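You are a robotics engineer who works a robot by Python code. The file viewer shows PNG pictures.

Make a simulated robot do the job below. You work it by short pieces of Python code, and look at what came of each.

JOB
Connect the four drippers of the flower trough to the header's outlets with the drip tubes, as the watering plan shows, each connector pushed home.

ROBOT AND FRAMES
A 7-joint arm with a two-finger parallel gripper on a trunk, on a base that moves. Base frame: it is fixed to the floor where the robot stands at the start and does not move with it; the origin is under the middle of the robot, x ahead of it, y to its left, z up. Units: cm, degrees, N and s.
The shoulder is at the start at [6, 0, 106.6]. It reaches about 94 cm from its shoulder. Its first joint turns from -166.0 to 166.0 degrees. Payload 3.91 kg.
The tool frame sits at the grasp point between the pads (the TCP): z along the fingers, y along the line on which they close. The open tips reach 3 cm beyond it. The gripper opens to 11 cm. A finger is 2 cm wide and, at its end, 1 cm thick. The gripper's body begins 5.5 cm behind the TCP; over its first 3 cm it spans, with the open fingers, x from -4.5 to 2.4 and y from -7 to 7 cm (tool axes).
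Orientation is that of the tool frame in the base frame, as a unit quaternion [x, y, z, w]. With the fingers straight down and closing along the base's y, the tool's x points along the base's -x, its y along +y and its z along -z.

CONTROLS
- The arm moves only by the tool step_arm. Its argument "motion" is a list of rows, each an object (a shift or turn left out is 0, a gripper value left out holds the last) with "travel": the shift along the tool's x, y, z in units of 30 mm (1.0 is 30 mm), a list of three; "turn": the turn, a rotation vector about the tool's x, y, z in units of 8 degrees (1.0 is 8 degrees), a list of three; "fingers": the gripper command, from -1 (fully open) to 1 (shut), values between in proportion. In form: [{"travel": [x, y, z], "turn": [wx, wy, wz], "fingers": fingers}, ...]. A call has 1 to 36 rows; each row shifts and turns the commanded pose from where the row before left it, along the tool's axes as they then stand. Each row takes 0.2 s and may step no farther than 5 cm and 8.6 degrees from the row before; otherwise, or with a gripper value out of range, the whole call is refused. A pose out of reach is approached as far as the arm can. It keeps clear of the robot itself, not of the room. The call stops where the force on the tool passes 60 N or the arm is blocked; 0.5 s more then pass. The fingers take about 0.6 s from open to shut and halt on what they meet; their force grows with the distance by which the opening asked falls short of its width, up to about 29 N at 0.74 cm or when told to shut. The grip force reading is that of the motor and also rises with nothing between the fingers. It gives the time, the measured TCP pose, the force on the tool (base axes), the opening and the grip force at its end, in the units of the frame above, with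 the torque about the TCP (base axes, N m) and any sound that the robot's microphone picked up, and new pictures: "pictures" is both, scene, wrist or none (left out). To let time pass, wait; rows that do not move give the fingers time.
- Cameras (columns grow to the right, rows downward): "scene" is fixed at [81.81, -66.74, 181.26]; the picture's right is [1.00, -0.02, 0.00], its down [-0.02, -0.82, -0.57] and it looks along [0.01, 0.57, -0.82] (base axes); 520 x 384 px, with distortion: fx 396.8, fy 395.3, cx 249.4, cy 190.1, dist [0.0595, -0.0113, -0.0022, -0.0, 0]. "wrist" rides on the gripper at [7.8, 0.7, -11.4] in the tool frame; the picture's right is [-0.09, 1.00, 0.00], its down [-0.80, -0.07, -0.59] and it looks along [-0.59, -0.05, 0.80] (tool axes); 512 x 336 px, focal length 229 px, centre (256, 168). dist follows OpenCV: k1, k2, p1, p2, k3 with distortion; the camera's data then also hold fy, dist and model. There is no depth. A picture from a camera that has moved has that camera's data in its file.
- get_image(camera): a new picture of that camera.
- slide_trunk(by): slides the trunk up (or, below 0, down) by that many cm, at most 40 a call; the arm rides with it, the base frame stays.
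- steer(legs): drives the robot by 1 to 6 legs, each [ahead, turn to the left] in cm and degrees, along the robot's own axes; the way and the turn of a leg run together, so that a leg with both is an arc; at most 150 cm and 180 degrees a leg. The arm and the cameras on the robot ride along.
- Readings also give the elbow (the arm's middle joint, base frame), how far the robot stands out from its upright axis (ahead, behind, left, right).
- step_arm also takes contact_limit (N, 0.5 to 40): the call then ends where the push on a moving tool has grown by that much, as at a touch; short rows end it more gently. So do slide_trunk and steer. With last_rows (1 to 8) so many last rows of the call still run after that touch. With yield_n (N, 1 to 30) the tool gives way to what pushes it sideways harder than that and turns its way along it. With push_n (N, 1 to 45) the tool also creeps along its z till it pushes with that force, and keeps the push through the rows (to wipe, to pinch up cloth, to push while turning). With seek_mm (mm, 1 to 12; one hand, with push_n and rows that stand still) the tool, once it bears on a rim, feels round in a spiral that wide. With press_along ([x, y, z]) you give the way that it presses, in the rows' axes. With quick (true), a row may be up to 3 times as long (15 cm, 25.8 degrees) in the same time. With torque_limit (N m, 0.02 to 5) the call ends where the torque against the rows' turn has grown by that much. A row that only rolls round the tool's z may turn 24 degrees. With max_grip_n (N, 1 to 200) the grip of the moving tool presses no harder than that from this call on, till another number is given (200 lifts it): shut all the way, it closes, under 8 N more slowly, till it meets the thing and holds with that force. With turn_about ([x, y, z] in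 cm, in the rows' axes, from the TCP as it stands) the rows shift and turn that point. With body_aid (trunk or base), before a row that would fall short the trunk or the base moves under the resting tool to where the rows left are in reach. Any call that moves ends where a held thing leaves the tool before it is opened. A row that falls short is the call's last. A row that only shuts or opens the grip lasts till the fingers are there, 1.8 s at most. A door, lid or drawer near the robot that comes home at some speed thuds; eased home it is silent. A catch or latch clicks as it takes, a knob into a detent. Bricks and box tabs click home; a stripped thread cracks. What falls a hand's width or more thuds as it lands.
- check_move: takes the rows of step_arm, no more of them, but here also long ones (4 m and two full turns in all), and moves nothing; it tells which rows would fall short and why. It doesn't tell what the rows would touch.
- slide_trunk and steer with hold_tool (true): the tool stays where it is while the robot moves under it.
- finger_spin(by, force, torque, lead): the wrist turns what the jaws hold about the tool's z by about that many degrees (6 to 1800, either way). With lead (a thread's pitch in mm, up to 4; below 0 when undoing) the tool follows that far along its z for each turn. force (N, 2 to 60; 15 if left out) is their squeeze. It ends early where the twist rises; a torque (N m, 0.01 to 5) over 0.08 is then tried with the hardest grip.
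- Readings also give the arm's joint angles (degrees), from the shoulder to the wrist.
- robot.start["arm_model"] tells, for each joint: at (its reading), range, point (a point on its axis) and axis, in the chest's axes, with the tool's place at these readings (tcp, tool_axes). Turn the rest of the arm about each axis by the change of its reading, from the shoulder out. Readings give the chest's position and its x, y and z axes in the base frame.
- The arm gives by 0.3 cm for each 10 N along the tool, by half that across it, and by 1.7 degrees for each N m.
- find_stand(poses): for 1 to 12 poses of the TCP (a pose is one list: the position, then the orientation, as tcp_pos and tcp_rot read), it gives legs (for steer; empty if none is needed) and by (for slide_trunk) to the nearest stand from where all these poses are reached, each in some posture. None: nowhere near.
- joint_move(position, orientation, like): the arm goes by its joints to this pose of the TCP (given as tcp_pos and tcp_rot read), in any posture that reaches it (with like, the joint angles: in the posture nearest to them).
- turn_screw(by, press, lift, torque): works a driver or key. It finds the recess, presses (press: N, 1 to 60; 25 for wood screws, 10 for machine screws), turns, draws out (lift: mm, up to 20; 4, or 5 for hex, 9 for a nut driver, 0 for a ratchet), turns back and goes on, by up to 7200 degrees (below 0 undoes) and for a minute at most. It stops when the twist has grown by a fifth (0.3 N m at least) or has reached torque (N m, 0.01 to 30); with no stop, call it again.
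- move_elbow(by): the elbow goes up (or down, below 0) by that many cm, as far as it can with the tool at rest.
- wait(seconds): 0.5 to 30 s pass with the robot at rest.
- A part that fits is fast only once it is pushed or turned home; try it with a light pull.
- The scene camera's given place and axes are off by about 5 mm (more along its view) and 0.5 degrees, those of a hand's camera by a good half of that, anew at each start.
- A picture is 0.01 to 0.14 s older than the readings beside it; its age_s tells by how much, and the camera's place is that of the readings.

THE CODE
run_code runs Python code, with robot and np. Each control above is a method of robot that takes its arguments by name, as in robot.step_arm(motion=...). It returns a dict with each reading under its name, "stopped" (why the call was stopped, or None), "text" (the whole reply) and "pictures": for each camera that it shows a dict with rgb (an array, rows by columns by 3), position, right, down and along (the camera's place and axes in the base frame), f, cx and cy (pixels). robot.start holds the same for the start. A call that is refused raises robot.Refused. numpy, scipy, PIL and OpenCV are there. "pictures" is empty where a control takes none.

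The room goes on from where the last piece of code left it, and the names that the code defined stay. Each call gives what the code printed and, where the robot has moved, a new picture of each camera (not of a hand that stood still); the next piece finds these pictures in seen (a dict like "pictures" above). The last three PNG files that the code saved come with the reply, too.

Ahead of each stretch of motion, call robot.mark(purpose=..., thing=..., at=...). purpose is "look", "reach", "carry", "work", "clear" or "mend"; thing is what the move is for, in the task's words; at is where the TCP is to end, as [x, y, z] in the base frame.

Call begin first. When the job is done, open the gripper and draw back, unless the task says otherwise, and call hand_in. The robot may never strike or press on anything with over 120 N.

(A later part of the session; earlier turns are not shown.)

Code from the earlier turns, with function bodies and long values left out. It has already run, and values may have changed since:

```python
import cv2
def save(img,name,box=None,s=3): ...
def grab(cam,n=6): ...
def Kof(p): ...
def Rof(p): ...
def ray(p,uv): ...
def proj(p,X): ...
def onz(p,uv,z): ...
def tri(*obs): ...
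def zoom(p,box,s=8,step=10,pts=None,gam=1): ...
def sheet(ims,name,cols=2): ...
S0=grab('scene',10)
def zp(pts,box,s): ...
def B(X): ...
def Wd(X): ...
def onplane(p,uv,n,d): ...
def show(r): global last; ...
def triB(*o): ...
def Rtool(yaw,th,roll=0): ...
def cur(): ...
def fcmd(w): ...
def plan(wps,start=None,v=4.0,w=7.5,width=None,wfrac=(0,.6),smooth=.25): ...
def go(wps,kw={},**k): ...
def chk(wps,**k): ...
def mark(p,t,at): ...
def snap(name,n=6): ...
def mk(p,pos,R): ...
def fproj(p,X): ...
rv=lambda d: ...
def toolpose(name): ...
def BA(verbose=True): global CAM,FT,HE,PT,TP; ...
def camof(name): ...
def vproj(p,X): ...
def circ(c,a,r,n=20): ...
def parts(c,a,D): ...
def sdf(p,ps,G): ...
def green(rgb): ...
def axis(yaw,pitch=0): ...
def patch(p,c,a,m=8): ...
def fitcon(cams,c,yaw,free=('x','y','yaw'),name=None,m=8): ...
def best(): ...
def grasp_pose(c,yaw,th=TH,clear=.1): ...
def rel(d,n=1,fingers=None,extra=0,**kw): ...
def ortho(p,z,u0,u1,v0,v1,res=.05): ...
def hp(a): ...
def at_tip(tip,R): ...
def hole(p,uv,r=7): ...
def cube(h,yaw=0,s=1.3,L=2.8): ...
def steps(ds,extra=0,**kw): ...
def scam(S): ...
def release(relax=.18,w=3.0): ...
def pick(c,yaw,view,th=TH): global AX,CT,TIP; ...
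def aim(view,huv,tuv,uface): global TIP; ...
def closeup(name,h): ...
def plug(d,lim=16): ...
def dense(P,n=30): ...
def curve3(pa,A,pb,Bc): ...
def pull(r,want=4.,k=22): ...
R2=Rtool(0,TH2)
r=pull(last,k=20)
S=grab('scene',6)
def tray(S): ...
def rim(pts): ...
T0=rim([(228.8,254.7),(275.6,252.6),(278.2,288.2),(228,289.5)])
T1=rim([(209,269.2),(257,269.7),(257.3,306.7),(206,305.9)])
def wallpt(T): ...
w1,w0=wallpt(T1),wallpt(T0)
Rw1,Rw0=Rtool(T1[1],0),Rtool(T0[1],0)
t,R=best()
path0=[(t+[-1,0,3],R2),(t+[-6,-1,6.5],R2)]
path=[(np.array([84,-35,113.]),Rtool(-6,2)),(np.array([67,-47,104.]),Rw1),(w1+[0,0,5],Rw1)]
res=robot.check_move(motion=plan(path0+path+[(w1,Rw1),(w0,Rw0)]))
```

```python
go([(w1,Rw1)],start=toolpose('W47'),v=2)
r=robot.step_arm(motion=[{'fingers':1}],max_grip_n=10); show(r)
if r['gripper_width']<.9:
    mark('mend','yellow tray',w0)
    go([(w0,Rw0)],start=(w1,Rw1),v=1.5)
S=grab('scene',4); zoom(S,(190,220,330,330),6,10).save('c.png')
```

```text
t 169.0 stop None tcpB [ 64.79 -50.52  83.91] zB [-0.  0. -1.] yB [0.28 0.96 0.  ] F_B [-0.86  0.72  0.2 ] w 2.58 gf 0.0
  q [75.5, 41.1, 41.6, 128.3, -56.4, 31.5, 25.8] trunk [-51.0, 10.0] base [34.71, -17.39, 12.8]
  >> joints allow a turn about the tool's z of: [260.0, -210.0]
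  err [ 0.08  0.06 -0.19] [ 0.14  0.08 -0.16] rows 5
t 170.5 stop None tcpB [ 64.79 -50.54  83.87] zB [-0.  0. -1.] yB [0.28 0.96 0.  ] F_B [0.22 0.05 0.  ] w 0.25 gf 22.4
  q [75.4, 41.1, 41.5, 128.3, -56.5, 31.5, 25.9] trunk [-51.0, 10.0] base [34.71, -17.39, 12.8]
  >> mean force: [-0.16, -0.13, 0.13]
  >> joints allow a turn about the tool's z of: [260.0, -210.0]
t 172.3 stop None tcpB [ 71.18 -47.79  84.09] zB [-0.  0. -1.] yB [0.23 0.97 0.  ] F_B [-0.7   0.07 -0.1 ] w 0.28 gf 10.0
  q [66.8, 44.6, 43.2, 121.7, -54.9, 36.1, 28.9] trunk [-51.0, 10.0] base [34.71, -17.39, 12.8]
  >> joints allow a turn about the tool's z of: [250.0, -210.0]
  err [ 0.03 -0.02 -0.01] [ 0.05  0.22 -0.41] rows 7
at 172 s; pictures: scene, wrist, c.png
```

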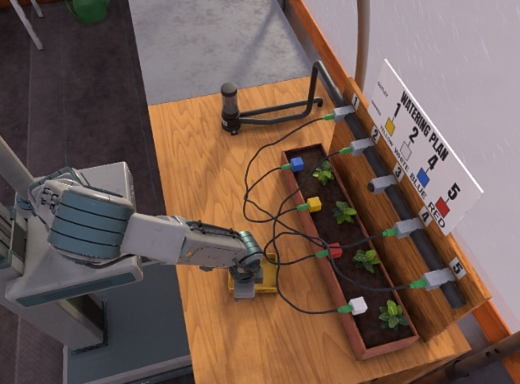

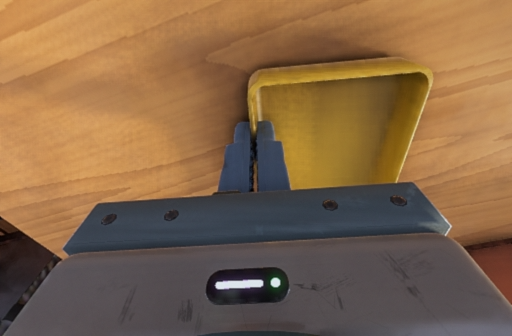

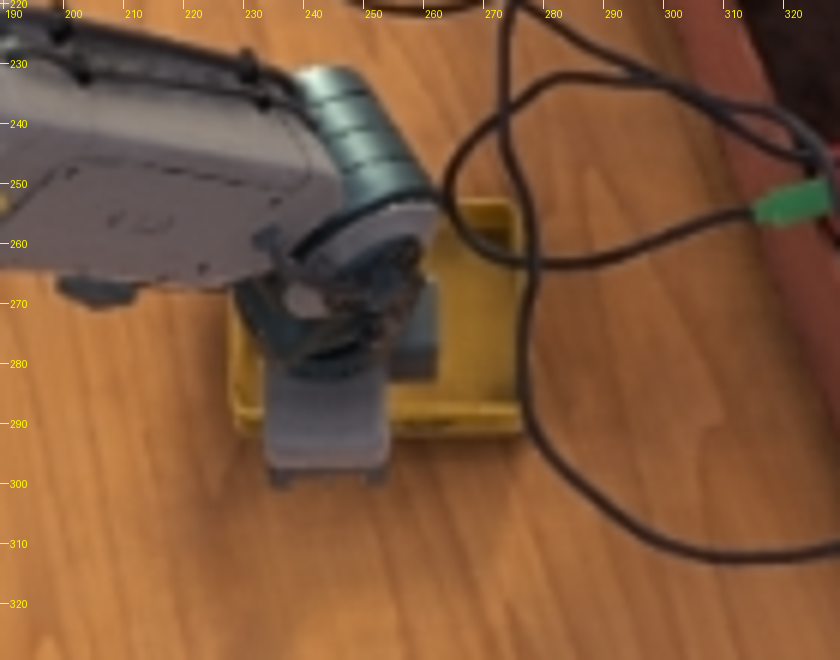

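```python
end=np.array([63,-45,110.])
mark('clear','yellow tray',end)
R=cur()[1]; r=robot.step_arm(motion=[{'travel':(R.T@np.array([0,0,-.2])/3).tolist()},{'fingers':fcmd(3)},{}],max_grip_n=200); show(r)
go([(w0+[-.8,0,6],Rw0),(end,Rtool(0,22))],start=best(),width=11,wfrac=(.4,1),v=3.5)
snap('W48'); S=grab('scene',8)
zoom(S,(205,60,490,340),5,20).save('a.png')
zoom(W48,(60,20,470,210),3.7,20).save('b.png')
sheet([zoom(S0,(215,240,295,305),8),zoom(S,(215,240,295,305),8)],'c.png')
```

```text
t 173.1 stop None tcpB [ 71.22 -47.89  83.83] zB [-0.  0. -1.] yB [0.22 0.97 0.  ] F_B [-0.27  0.17 -0.1 ] w 2.97 gf 0.0
  q [66.8, 44.9, 43.1, 121.5, -55.1, 36.2, 28.3] trunk [-51.0, 10.0] base [34.71, -17.39, 12.8]
  >> mean force: [0.23, -0.28, 0.08]
  >> joints allow a turn about the tool's z of: [250.0, -210.0]
t 175.6 stop None tcpB [ 62.92 -45.02 110.12] zB [ 0.37 -0.01 -0.93] yB [ 0.  1. -0.] F_B [-0.45  1.55 -0.3 ] w 10.98 gf 0.1
  q [142.4, 34.0, 119.8, 133.7, -29.0, 46.2, -6.8] trunk [-51.0, 10.0] base [34.71, -17.39, 12.8]
  >> joints allow a turn about the tool's z of: [200.0, -210.0]
  err [-0.08 -0.02  0.12] [-0.25 -0.02 -0.26] rows 10
W48 cam in tool [  7.92   0.8  -11.43]
at 176 s; pictures: scene, wrist, a.png, b.png, c.png
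```

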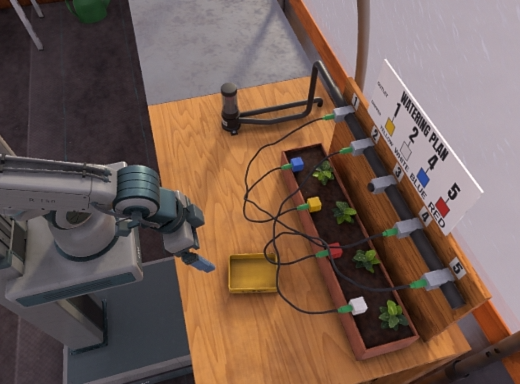

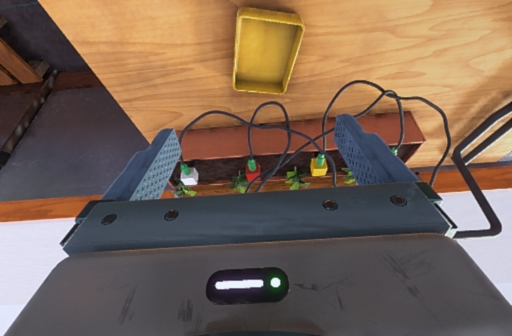

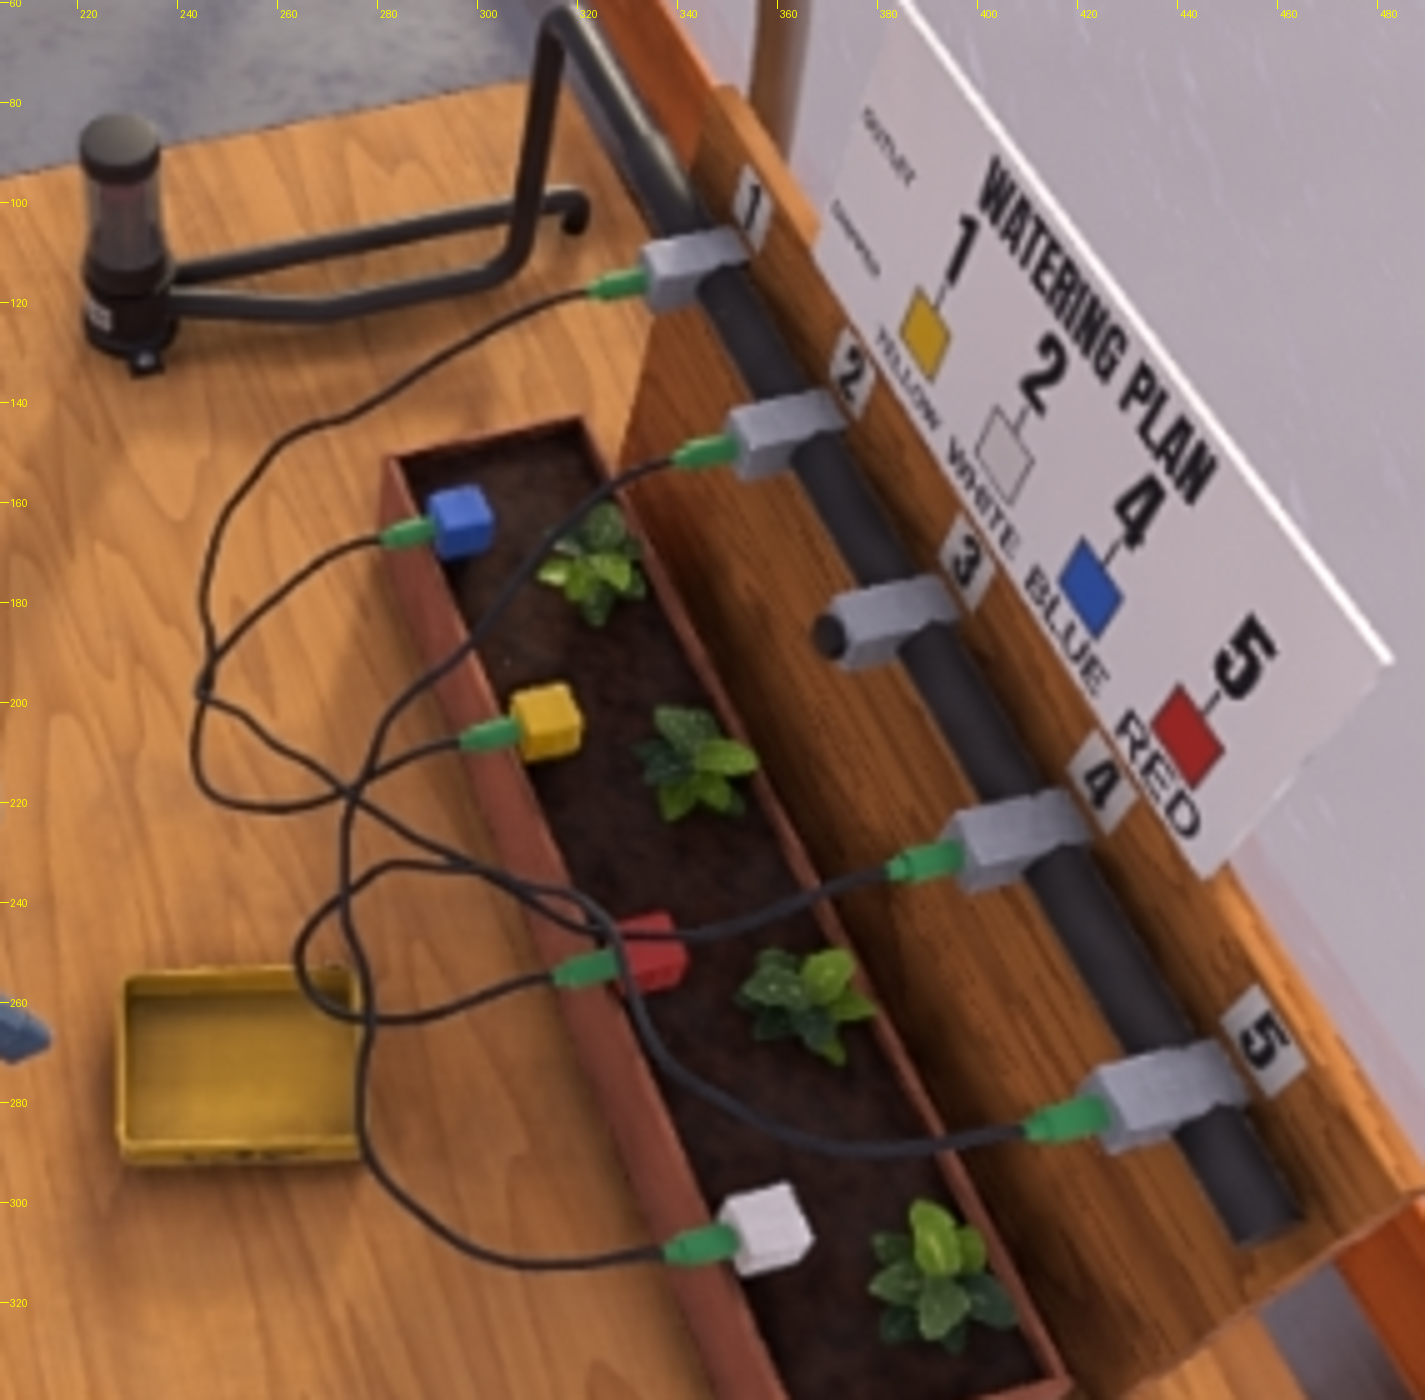

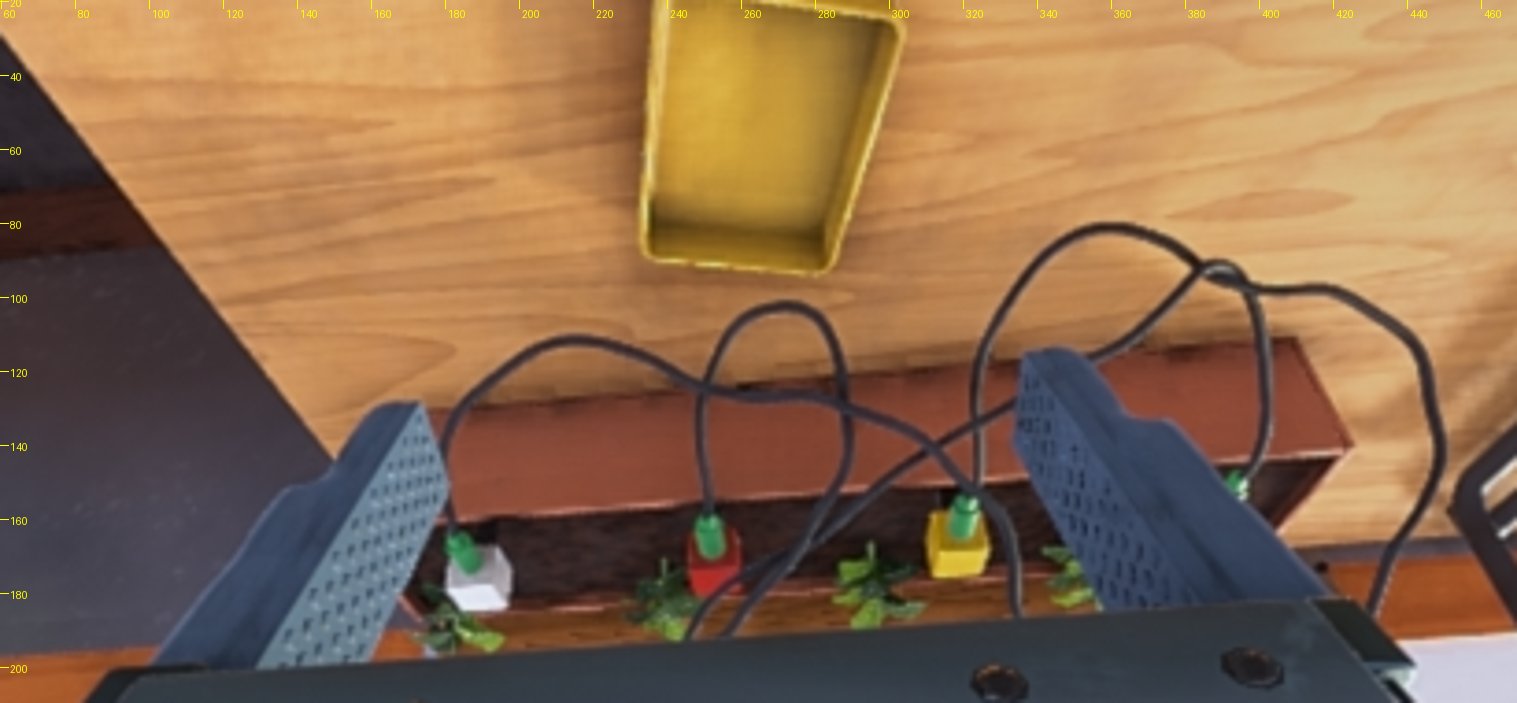

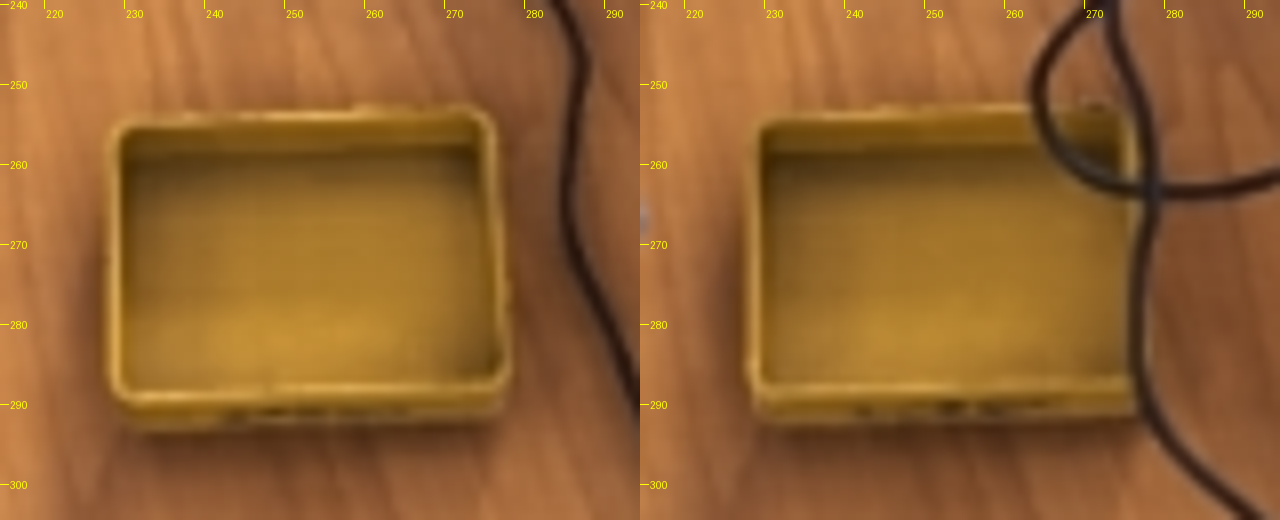

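Request:
hand_in()

```text
Handed in.
```

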